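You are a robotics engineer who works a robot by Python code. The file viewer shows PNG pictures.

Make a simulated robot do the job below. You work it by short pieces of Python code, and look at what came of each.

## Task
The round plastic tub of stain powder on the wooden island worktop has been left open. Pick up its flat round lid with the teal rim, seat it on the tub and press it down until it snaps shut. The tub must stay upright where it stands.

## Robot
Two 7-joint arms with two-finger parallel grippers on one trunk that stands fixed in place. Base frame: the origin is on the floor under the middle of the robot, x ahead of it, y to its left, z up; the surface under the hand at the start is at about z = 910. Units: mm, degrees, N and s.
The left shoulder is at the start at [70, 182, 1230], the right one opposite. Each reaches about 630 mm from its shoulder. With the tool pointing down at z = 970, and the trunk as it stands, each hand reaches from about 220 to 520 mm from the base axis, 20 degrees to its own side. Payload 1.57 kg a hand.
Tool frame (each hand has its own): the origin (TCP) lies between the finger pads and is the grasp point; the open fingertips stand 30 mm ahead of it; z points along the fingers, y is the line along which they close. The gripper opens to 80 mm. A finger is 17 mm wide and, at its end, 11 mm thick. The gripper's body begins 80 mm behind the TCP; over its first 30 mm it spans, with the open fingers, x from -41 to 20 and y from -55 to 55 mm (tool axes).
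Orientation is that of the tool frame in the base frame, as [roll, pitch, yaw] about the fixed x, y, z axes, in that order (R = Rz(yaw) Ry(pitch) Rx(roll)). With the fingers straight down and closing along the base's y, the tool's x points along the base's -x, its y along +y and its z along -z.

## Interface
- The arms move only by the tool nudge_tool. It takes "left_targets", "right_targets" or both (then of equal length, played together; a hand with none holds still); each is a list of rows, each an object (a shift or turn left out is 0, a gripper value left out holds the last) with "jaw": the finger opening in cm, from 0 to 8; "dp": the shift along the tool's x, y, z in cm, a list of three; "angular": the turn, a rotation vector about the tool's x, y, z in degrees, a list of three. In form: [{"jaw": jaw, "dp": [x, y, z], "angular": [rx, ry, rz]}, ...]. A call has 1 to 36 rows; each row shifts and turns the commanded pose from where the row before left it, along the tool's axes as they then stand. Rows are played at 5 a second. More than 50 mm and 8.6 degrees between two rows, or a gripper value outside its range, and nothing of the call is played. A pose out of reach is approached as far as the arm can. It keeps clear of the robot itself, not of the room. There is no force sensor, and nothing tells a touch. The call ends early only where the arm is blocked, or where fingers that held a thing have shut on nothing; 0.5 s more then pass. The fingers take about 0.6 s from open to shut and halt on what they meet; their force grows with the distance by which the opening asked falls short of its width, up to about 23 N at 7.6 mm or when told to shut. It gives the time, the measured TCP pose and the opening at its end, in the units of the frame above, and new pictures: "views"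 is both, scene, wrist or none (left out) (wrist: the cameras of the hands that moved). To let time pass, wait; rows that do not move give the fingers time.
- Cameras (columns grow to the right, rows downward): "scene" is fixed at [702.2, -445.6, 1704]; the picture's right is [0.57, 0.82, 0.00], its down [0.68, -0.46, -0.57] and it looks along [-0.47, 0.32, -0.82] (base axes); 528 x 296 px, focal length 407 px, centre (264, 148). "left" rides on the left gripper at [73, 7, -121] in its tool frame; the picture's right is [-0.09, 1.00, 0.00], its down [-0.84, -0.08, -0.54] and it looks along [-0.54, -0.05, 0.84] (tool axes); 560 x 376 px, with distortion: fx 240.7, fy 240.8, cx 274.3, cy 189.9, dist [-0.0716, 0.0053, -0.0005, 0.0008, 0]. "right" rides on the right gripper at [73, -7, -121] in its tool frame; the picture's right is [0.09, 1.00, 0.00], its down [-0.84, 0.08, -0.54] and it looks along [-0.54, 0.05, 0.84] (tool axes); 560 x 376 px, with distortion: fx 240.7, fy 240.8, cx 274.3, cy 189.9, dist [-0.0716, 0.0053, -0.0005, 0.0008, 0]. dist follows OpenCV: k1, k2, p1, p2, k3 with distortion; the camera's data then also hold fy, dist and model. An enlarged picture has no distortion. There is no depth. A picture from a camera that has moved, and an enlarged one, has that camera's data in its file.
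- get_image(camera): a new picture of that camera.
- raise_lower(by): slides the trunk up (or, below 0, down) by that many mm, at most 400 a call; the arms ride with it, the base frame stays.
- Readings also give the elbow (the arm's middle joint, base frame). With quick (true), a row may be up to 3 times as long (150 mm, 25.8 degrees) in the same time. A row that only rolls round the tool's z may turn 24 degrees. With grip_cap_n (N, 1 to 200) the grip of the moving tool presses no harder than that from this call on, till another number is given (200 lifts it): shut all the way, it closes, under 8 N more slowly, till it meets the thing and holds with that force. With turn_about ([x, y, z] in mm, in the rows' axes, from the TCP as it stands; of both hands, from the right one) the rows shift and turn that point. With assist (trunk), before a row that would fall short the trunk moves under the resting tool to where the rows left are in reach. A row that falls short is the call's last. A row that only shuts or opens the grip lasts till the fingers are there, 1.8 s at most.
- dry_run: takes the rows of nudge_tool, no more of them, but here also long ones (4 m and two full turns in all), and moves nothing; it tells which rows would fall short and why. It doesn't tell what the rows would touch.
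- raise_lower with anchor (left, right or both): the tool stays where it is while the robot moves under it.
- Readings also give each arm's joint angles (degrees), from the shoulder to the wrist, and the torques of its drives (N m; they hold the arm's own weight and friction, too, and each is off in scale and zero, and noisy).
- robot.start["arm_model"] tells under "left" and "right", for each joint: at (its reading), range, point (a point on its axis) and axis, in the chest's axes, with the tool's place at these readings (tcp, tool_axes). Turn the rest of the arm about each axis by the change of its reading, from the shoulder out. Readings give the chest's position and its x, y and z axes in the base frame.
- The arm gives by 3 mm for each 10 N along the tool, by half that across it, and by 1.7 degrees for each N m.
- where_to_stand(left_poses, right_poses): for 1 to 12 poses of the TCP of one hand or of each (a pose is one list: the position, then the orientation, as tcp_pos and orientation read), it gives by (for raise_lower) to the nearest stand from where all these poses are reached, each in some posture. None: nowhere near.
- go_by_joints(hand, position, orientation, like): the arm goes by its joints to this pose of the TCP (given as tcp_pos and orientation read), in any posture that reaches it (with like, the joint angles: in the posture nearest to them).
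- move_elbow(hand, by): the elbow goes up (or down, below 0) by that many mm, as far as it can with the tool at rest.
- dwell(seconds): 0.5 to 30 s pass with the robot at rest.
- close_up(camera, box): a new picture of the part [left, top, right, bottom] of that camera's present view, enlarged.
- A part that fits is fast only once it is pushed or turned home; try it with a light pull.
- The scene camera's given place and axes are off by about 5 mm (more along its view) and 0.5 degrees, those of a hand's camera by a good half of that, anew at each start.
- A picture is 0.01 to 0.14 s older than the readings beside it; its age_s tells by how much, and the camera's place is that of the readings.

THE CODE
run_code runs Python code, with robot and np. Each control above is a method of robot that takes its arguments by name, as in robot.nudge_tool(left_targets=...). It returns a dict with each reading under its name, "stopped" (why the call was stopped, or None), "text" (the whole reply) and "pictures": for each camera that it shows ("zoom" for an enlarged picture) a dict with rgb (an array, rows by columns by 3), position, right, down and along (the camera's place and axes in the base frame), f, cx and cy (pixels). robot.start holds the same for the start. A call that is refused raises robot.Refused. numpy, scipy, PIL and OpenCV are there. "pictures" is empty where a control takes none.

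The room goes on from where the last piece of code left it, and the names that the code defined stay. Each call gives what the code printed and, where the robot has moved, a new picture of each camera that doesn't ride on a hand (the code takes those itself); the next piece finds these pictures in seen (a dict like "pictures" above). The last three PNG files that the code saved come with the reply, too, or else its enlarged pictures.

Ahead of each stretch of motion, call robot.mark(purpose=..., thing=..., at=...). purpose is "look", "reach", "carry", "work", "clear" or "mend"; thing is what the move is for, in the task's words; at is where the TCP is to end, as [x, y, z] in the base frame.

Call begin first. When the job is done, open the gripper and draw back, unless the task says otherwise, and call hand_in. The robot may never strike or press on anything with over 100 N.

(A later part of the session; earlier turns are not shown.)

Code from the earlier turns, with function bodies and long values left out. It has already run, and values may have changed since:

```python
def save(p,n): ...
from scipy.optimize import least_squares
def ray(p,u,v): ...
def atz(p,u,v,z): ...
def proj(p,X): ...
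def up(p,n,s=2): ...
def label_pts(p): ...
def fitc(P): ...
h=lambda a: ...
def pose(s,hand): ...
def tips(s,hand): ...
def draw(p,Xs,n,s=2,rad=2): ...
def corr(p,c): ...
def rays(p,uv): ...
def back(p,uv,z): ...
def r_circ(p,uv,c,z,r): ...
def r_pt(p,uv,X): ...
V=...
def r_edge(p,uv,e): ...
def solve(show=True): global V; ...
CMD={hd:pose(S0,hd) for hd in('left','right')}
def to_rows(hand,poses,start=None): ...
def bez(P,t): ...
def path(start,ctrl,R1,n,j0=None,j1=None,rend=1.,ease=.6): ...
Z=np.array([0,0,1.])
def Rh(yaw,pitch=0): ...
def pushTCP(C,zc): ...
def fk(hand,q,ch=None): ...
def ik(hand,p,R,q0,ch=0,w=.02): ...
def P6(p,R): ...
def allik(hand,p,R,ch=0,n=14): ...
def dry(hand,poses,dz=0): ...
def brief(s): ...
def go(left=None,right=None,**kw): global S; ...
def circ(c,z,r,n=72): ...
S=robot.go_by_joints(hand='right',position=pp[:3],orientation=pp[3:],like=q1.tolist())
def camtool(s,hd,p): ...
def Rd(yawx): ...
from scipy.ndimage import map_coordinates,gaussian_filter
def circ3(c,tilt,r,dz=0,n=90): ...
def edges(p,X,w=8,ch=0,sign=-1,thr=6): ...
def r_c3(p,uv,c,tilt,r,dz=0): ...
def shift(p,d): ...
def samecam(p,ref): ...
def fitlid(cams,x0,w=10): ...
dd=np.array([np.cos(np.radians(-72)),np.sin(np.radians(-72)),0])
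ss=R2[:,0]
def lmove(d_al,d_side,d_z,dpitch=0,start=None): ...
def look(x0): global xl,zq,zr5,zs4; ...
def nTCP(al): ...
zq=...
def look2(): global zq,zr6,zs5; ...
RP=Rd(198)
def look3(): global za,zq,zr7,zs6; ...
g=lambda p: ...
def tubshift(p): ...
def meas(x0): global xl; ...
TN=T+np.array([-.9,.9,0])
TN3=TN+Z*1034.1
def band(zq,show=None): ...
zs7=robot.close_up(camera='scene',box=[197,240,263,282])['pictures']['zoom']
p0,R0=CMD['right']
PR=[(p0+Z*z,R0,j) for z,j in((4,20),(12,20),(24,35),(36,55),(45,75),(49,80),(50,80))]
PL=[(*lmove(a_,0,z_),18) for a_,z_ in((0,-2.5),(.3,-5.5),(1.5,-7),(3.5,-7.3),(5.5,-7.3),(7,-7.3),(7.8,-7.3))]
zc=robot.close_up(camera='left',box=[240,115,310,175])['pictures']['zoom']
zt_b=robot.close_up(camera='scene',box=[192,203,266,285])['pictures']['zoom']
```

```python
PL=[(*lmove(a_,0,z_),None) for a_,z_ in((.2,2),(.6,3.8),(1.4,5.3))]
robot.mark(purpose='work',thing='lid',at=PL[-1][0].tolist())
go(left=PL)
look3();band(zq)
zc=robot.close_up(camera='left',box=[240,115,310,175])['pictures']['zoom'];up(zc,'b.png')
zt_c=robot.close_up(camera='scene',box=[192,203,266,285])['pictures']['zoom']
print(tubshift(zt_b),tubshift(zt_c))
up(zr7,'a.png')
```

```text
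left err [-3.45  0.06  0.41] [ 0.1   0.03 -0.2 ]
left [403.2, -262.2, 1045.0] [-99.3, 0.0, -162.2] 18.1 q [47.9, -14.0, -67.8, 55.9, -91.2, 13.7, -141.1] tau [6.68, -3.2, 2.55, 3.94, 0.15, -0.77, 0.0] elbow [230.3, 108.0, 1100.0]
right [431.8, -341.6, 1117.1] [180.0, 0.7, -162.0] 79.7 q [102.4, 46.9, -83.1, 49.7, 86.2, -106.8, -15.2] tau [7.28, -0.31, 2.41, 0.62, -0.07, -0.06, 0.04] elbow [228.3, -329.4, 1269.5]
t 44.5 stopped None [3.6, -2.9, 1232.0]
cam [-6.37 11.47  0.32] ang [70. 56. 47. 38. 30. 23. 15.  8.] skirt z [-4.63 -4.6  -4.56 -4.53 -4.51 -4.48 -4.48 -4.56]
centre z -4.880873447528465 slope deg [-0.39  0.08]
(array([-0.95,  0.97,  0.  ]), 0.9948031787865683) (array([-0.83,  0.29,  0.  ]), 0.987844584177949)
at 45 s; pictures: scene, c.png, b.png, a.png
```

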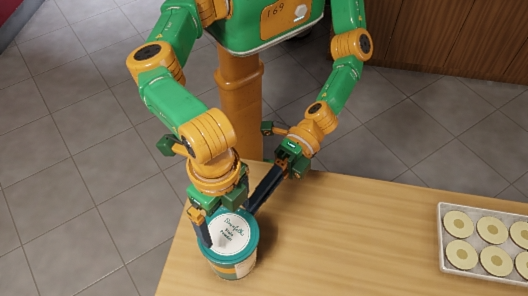

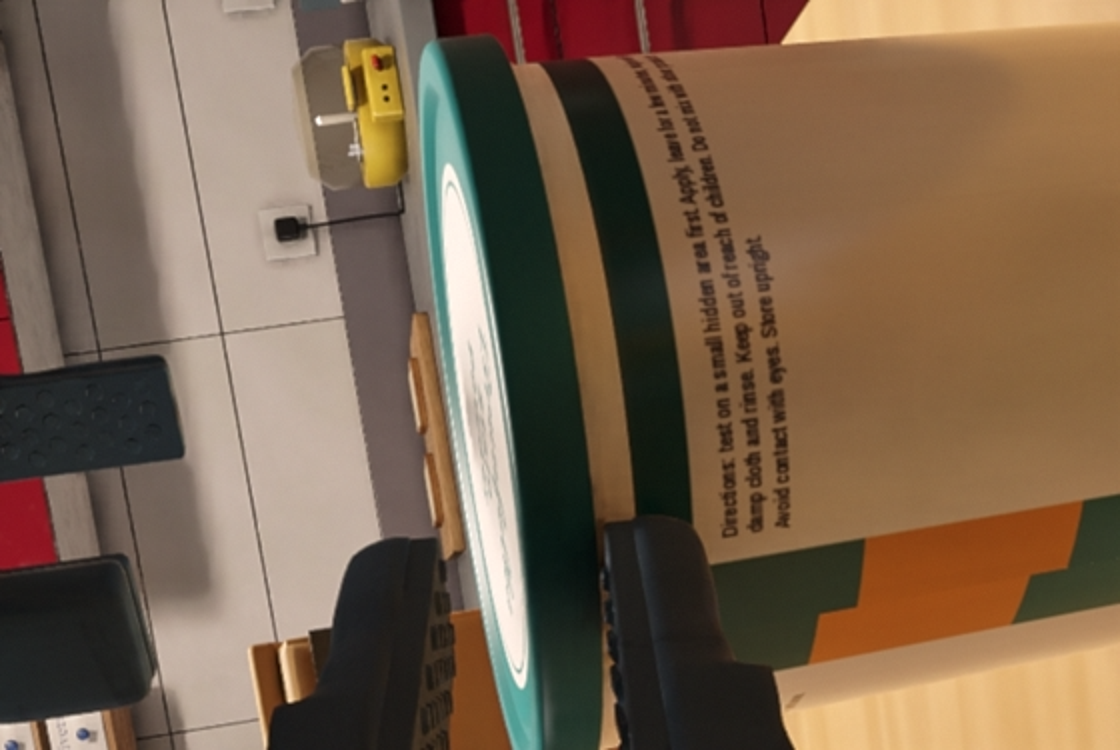

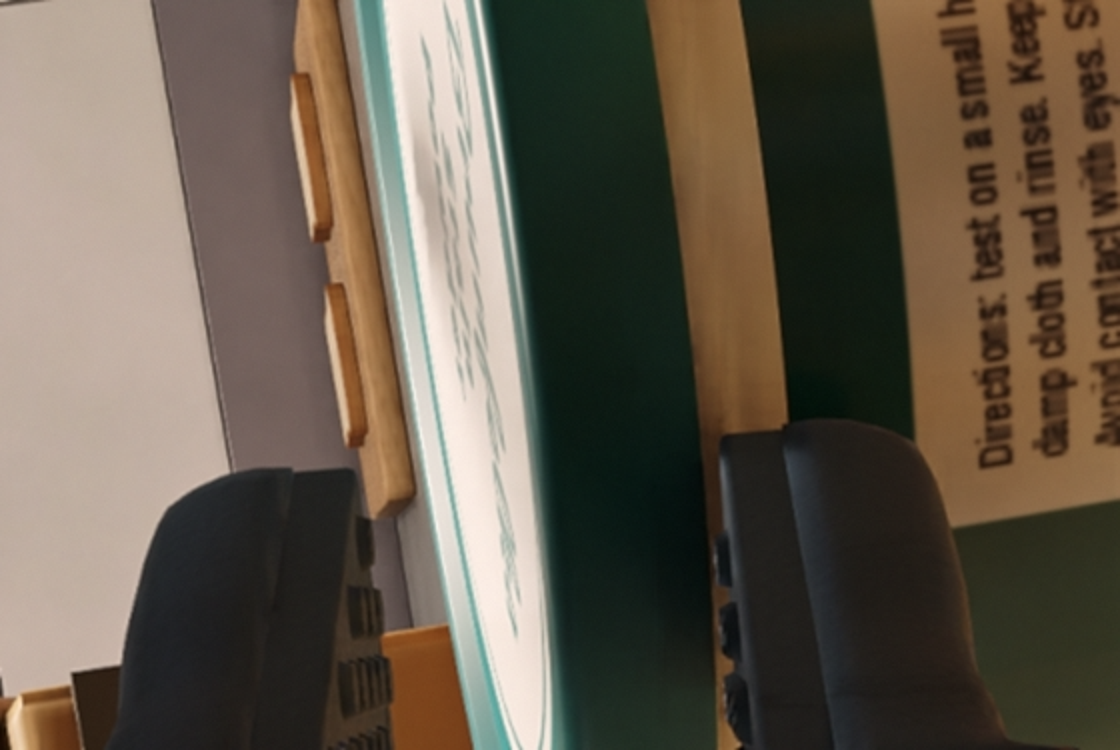

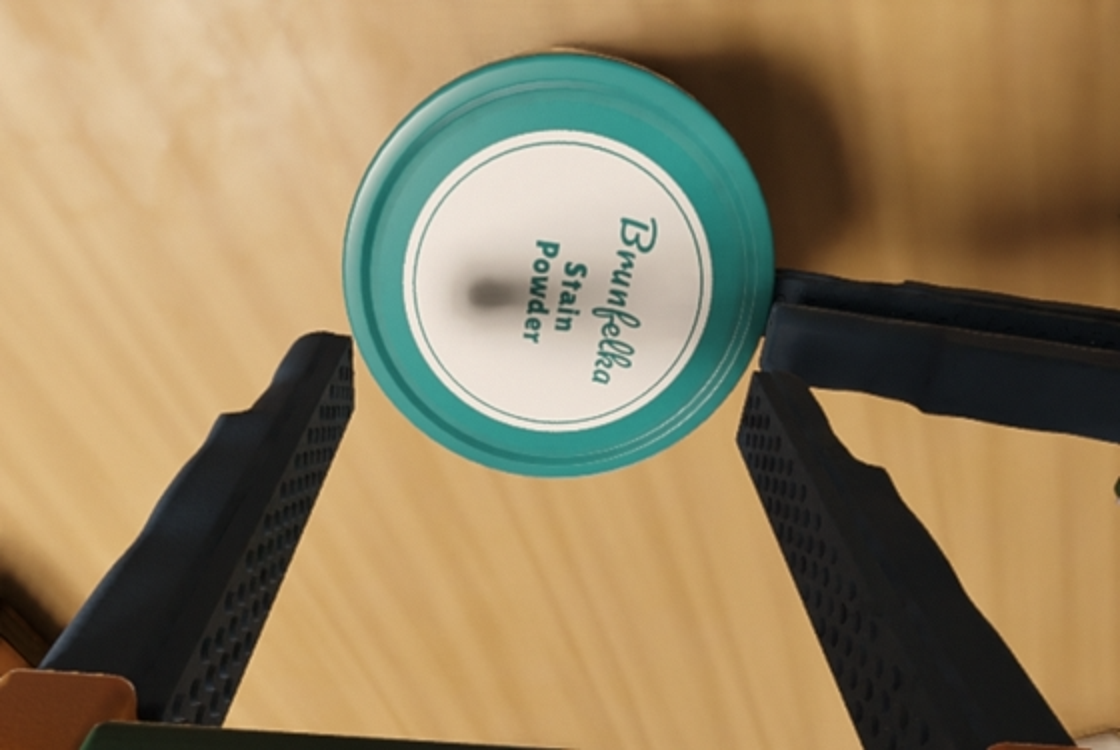

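```python
zc_c=zc
PL=[(*lmove(a_,0,z_),None) for a_,z_ in((-.4,.8),(-.6,1.7))]
go(left=PL)
look3();band(zq)
zc=robot.close_up(camera='left',box=[240,115,310,175])['pictures']['zoom'];up(zc,'b.png')
zt_d=robot.close_up(camera='scene',box=[192,203,266,285])['pictures']['zoom']
print(tubshift(zt_d))
up(zr7,'a.png')
```

```text
left err [-2.96  0.49  0.61] [ 0.   0.  -0.2]
left [403.5, -261.2, 1046.9] [-99.2, 0.0, -162.2] 18.0 q [48.4, -13.3, -68.9, 57.3, -93.4, 13.0, -137.6] tau [6.39, -3.74, 2.51, 2.91, 0.15, -0.64, 0.0] elbow [232.6, 113.0, 1102.6]
right [430.0, -340.2, 1117.1] [-179.9, 0.7, -162.0] 79.7 q [102.4, 46.9, -83.1, 49.6, 86.2, -106.8, -15.2] tau [6.51, -1.21, 2.19, 0.0, -0.1, 0.06, -0.03] elbow [228.3, -329.4, 1269.5]
t 45.2 stopped None [3.3, -2.7, 1232.4]
cam [-5.41  7.63  1.64] ang [71. 57. 47. 39. 31. 24. 16.  9.] skirt z [-4.7  -4.69 -4.66 -4.66 -4.67 -4.64 -4.64 -4.63]
centre z -4.749078515250655 slope deg [-0.1   0.02]
(array([-0.82,  0.24,  0.  ]), 0.9918056830796425)
at 45 s; pictures: scene, c.png, b.png, a.png
```

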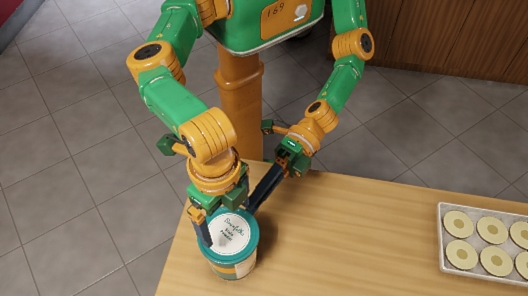

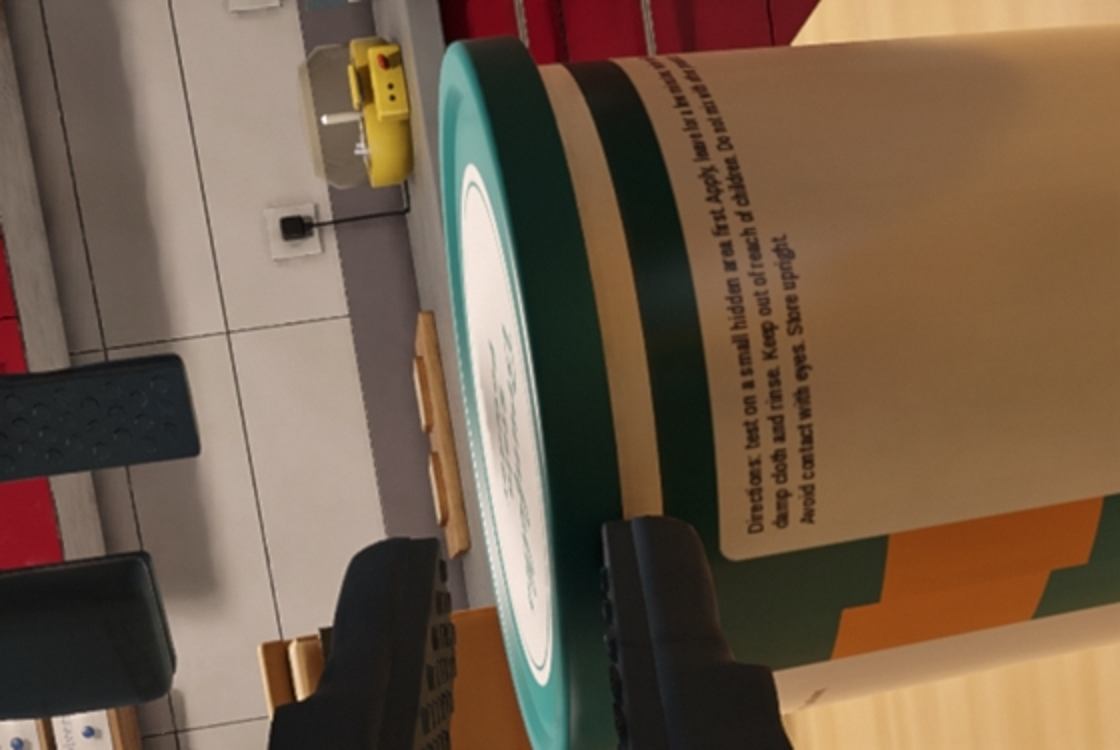

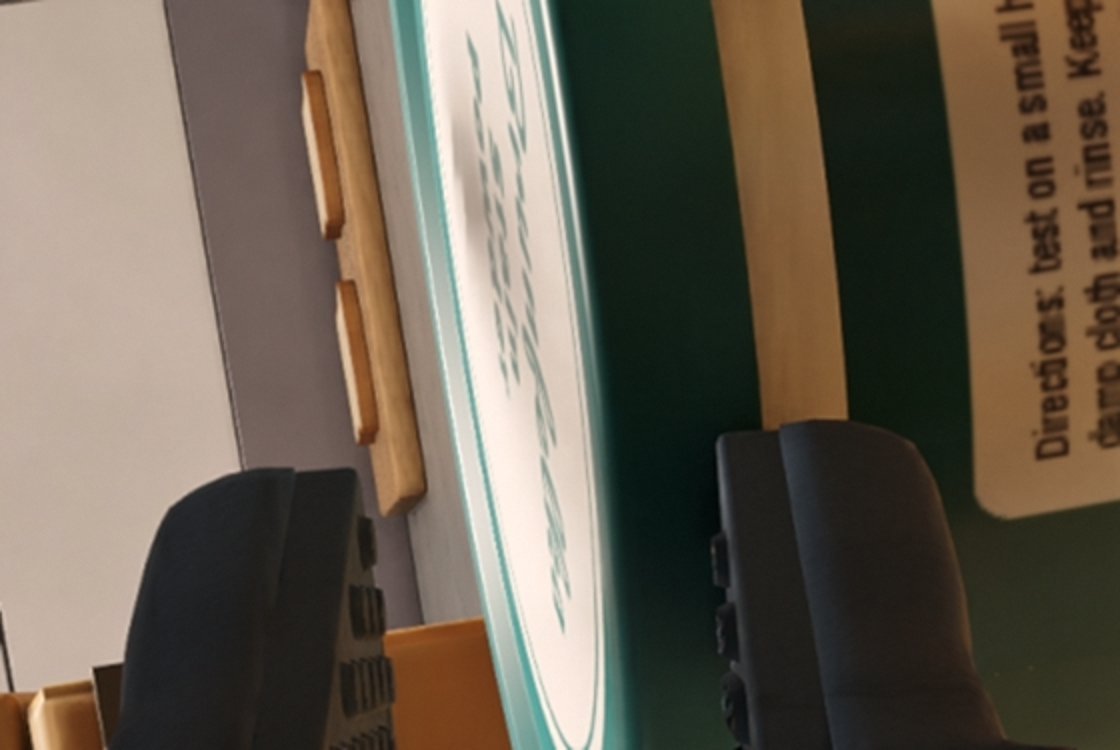

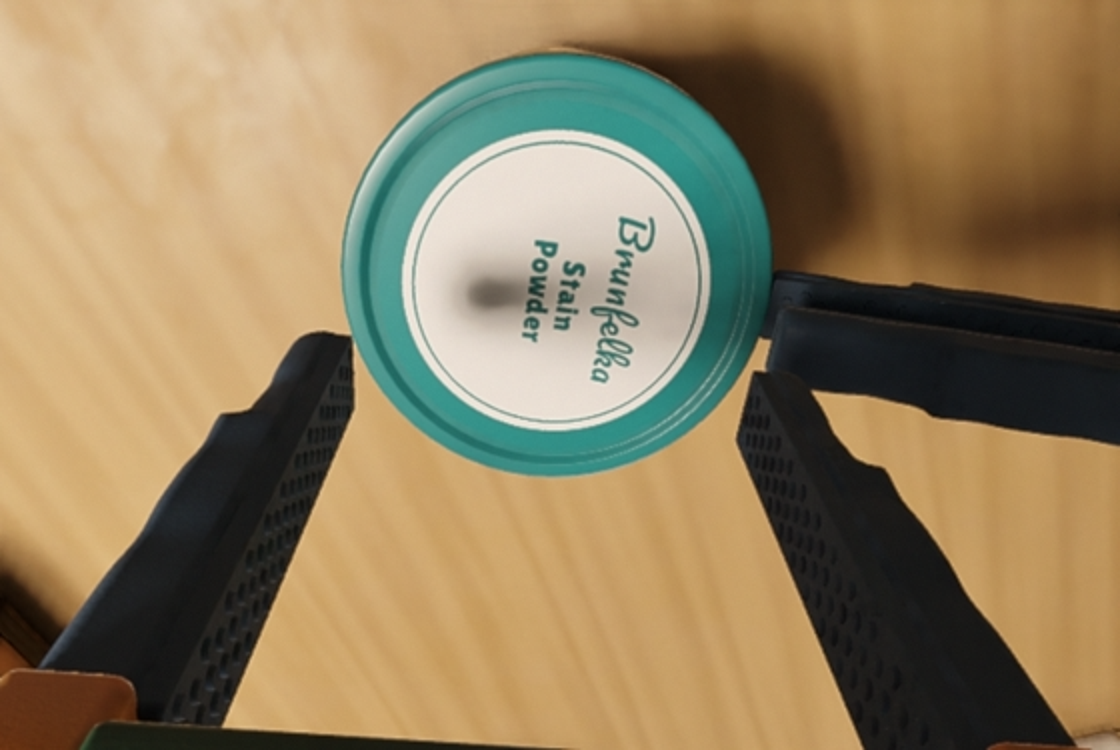

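```python
PL=[(*lmove(a_,0,z_),j) for a_,z_,j in((-4,0,18),(-13,0,18),(-28,2,30),(-48,6,50),(-68,10,70),(-83,13,80),(-90,15,80))]
p0,R0=CMD['right'];PR=path(CMD['right'],[p0+[-60,0,15]],R0,7)
t=robot.dry_run(left_targets=to_rows('left',PL),right_targets=to_rows('right',PR))['text'];print(t)
if t.startswith('every'):
    robot.mark(purpose='clear',thing='lid',at=PL[-1][0].tolist())
    go(left=PL,right=PR)
    zf=robot.close_up(camera='scene',box=[192,203,266,285])['pictures']['zoom'];up(zf,'a.png');print(tubshift(zf))
    zq=robot.close_up(camera='left',box=[235,55,335,155])['pictures']['zoom'];up(zq,'b.png')
```

```text
every row is in reach
left err [-5.05  0.29 -0.49] [ 0.   0.  -0.2]
right err [ 0.1 -0.5 -1.3] [-0.19  0.26 -0.  ]
left [373.6, -175.8, 1060.8] [-99.2, 0.0, -162.2] 79.7 q [37.5, 9.8, -61.8, 95.2, -124.3, 24.0, -107.3] tau [5.53, -2.36, 2.53, 2.83, 0.1, -0.78, -0.04] elbow [210.9, 200.5, 1064.0]
right [369.9, -340.3, 1132.4] [-179.5, 0.5, -162.2] 79.7 q [103.4, 64.0, -79.0, 79.7, 91.3, -113.1, -1.5] tau [5.56, -1.15, 2.82, -0.01, -0.08, -0.02, -0.04] elbow [180.8, -369.7, 1261.7]
t 47.6 stopped None [3.4, -2.1, 1232.2]
(array([-0.8 ,  0.38,  0.  ]), 0.9952070328405042)
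at 48 s; pictures: scene, a.png, b.png
```

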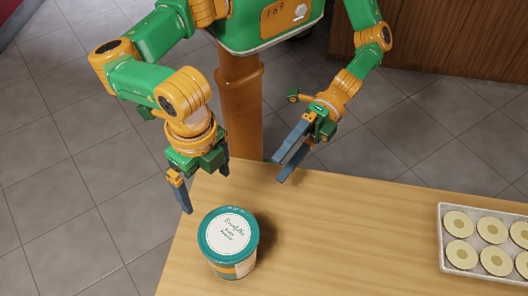

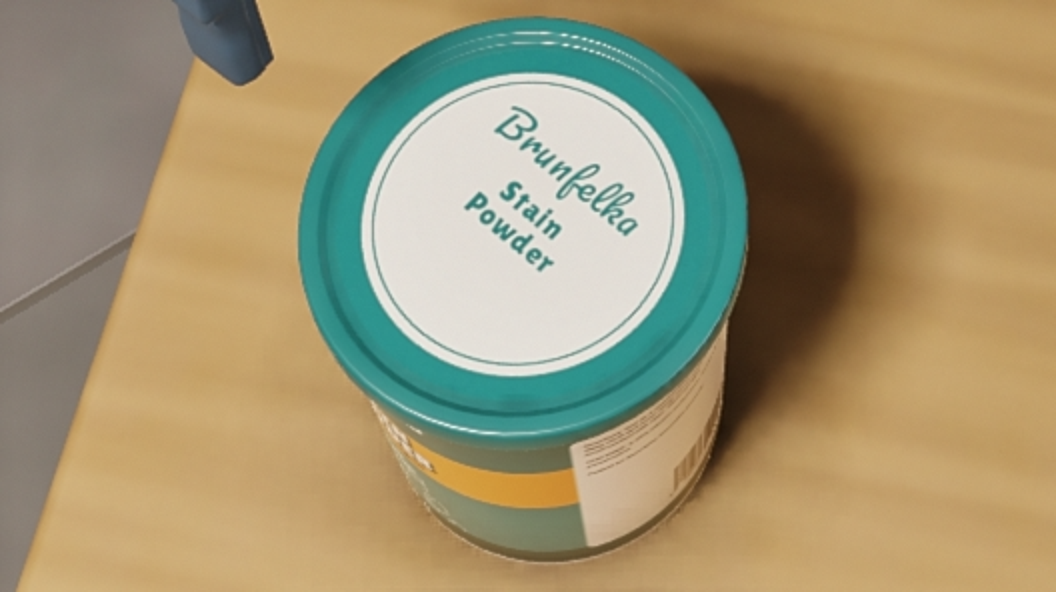

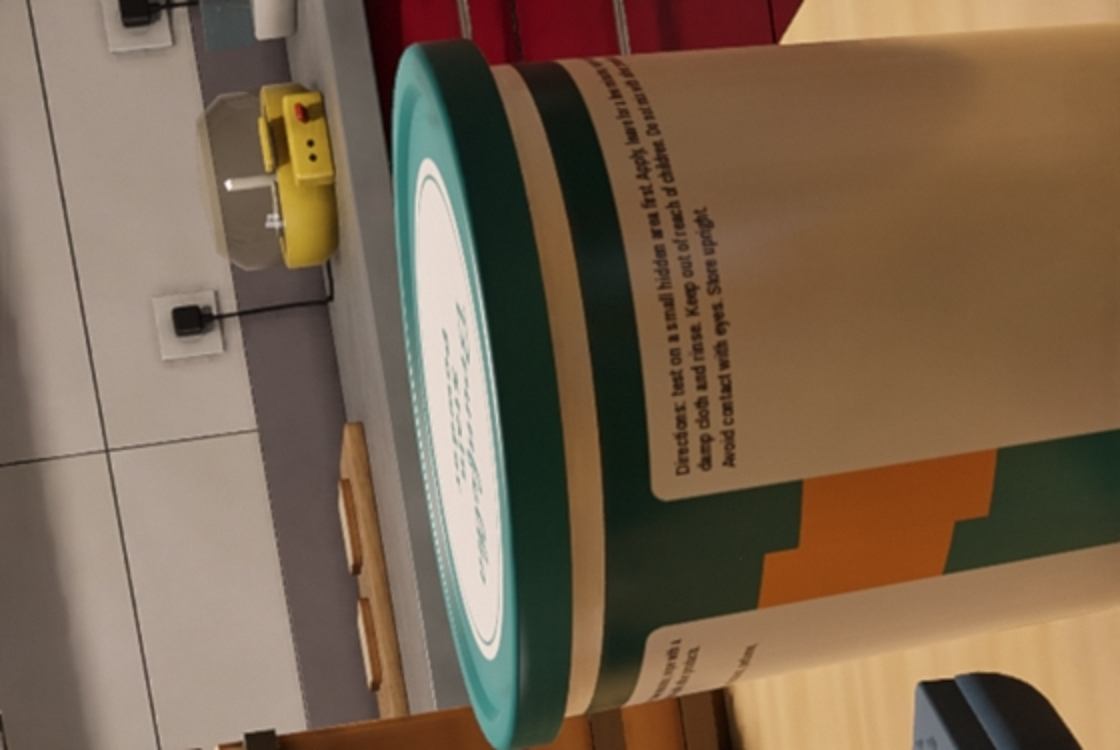

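Request:
hand_in()

```text
Handed in.
```

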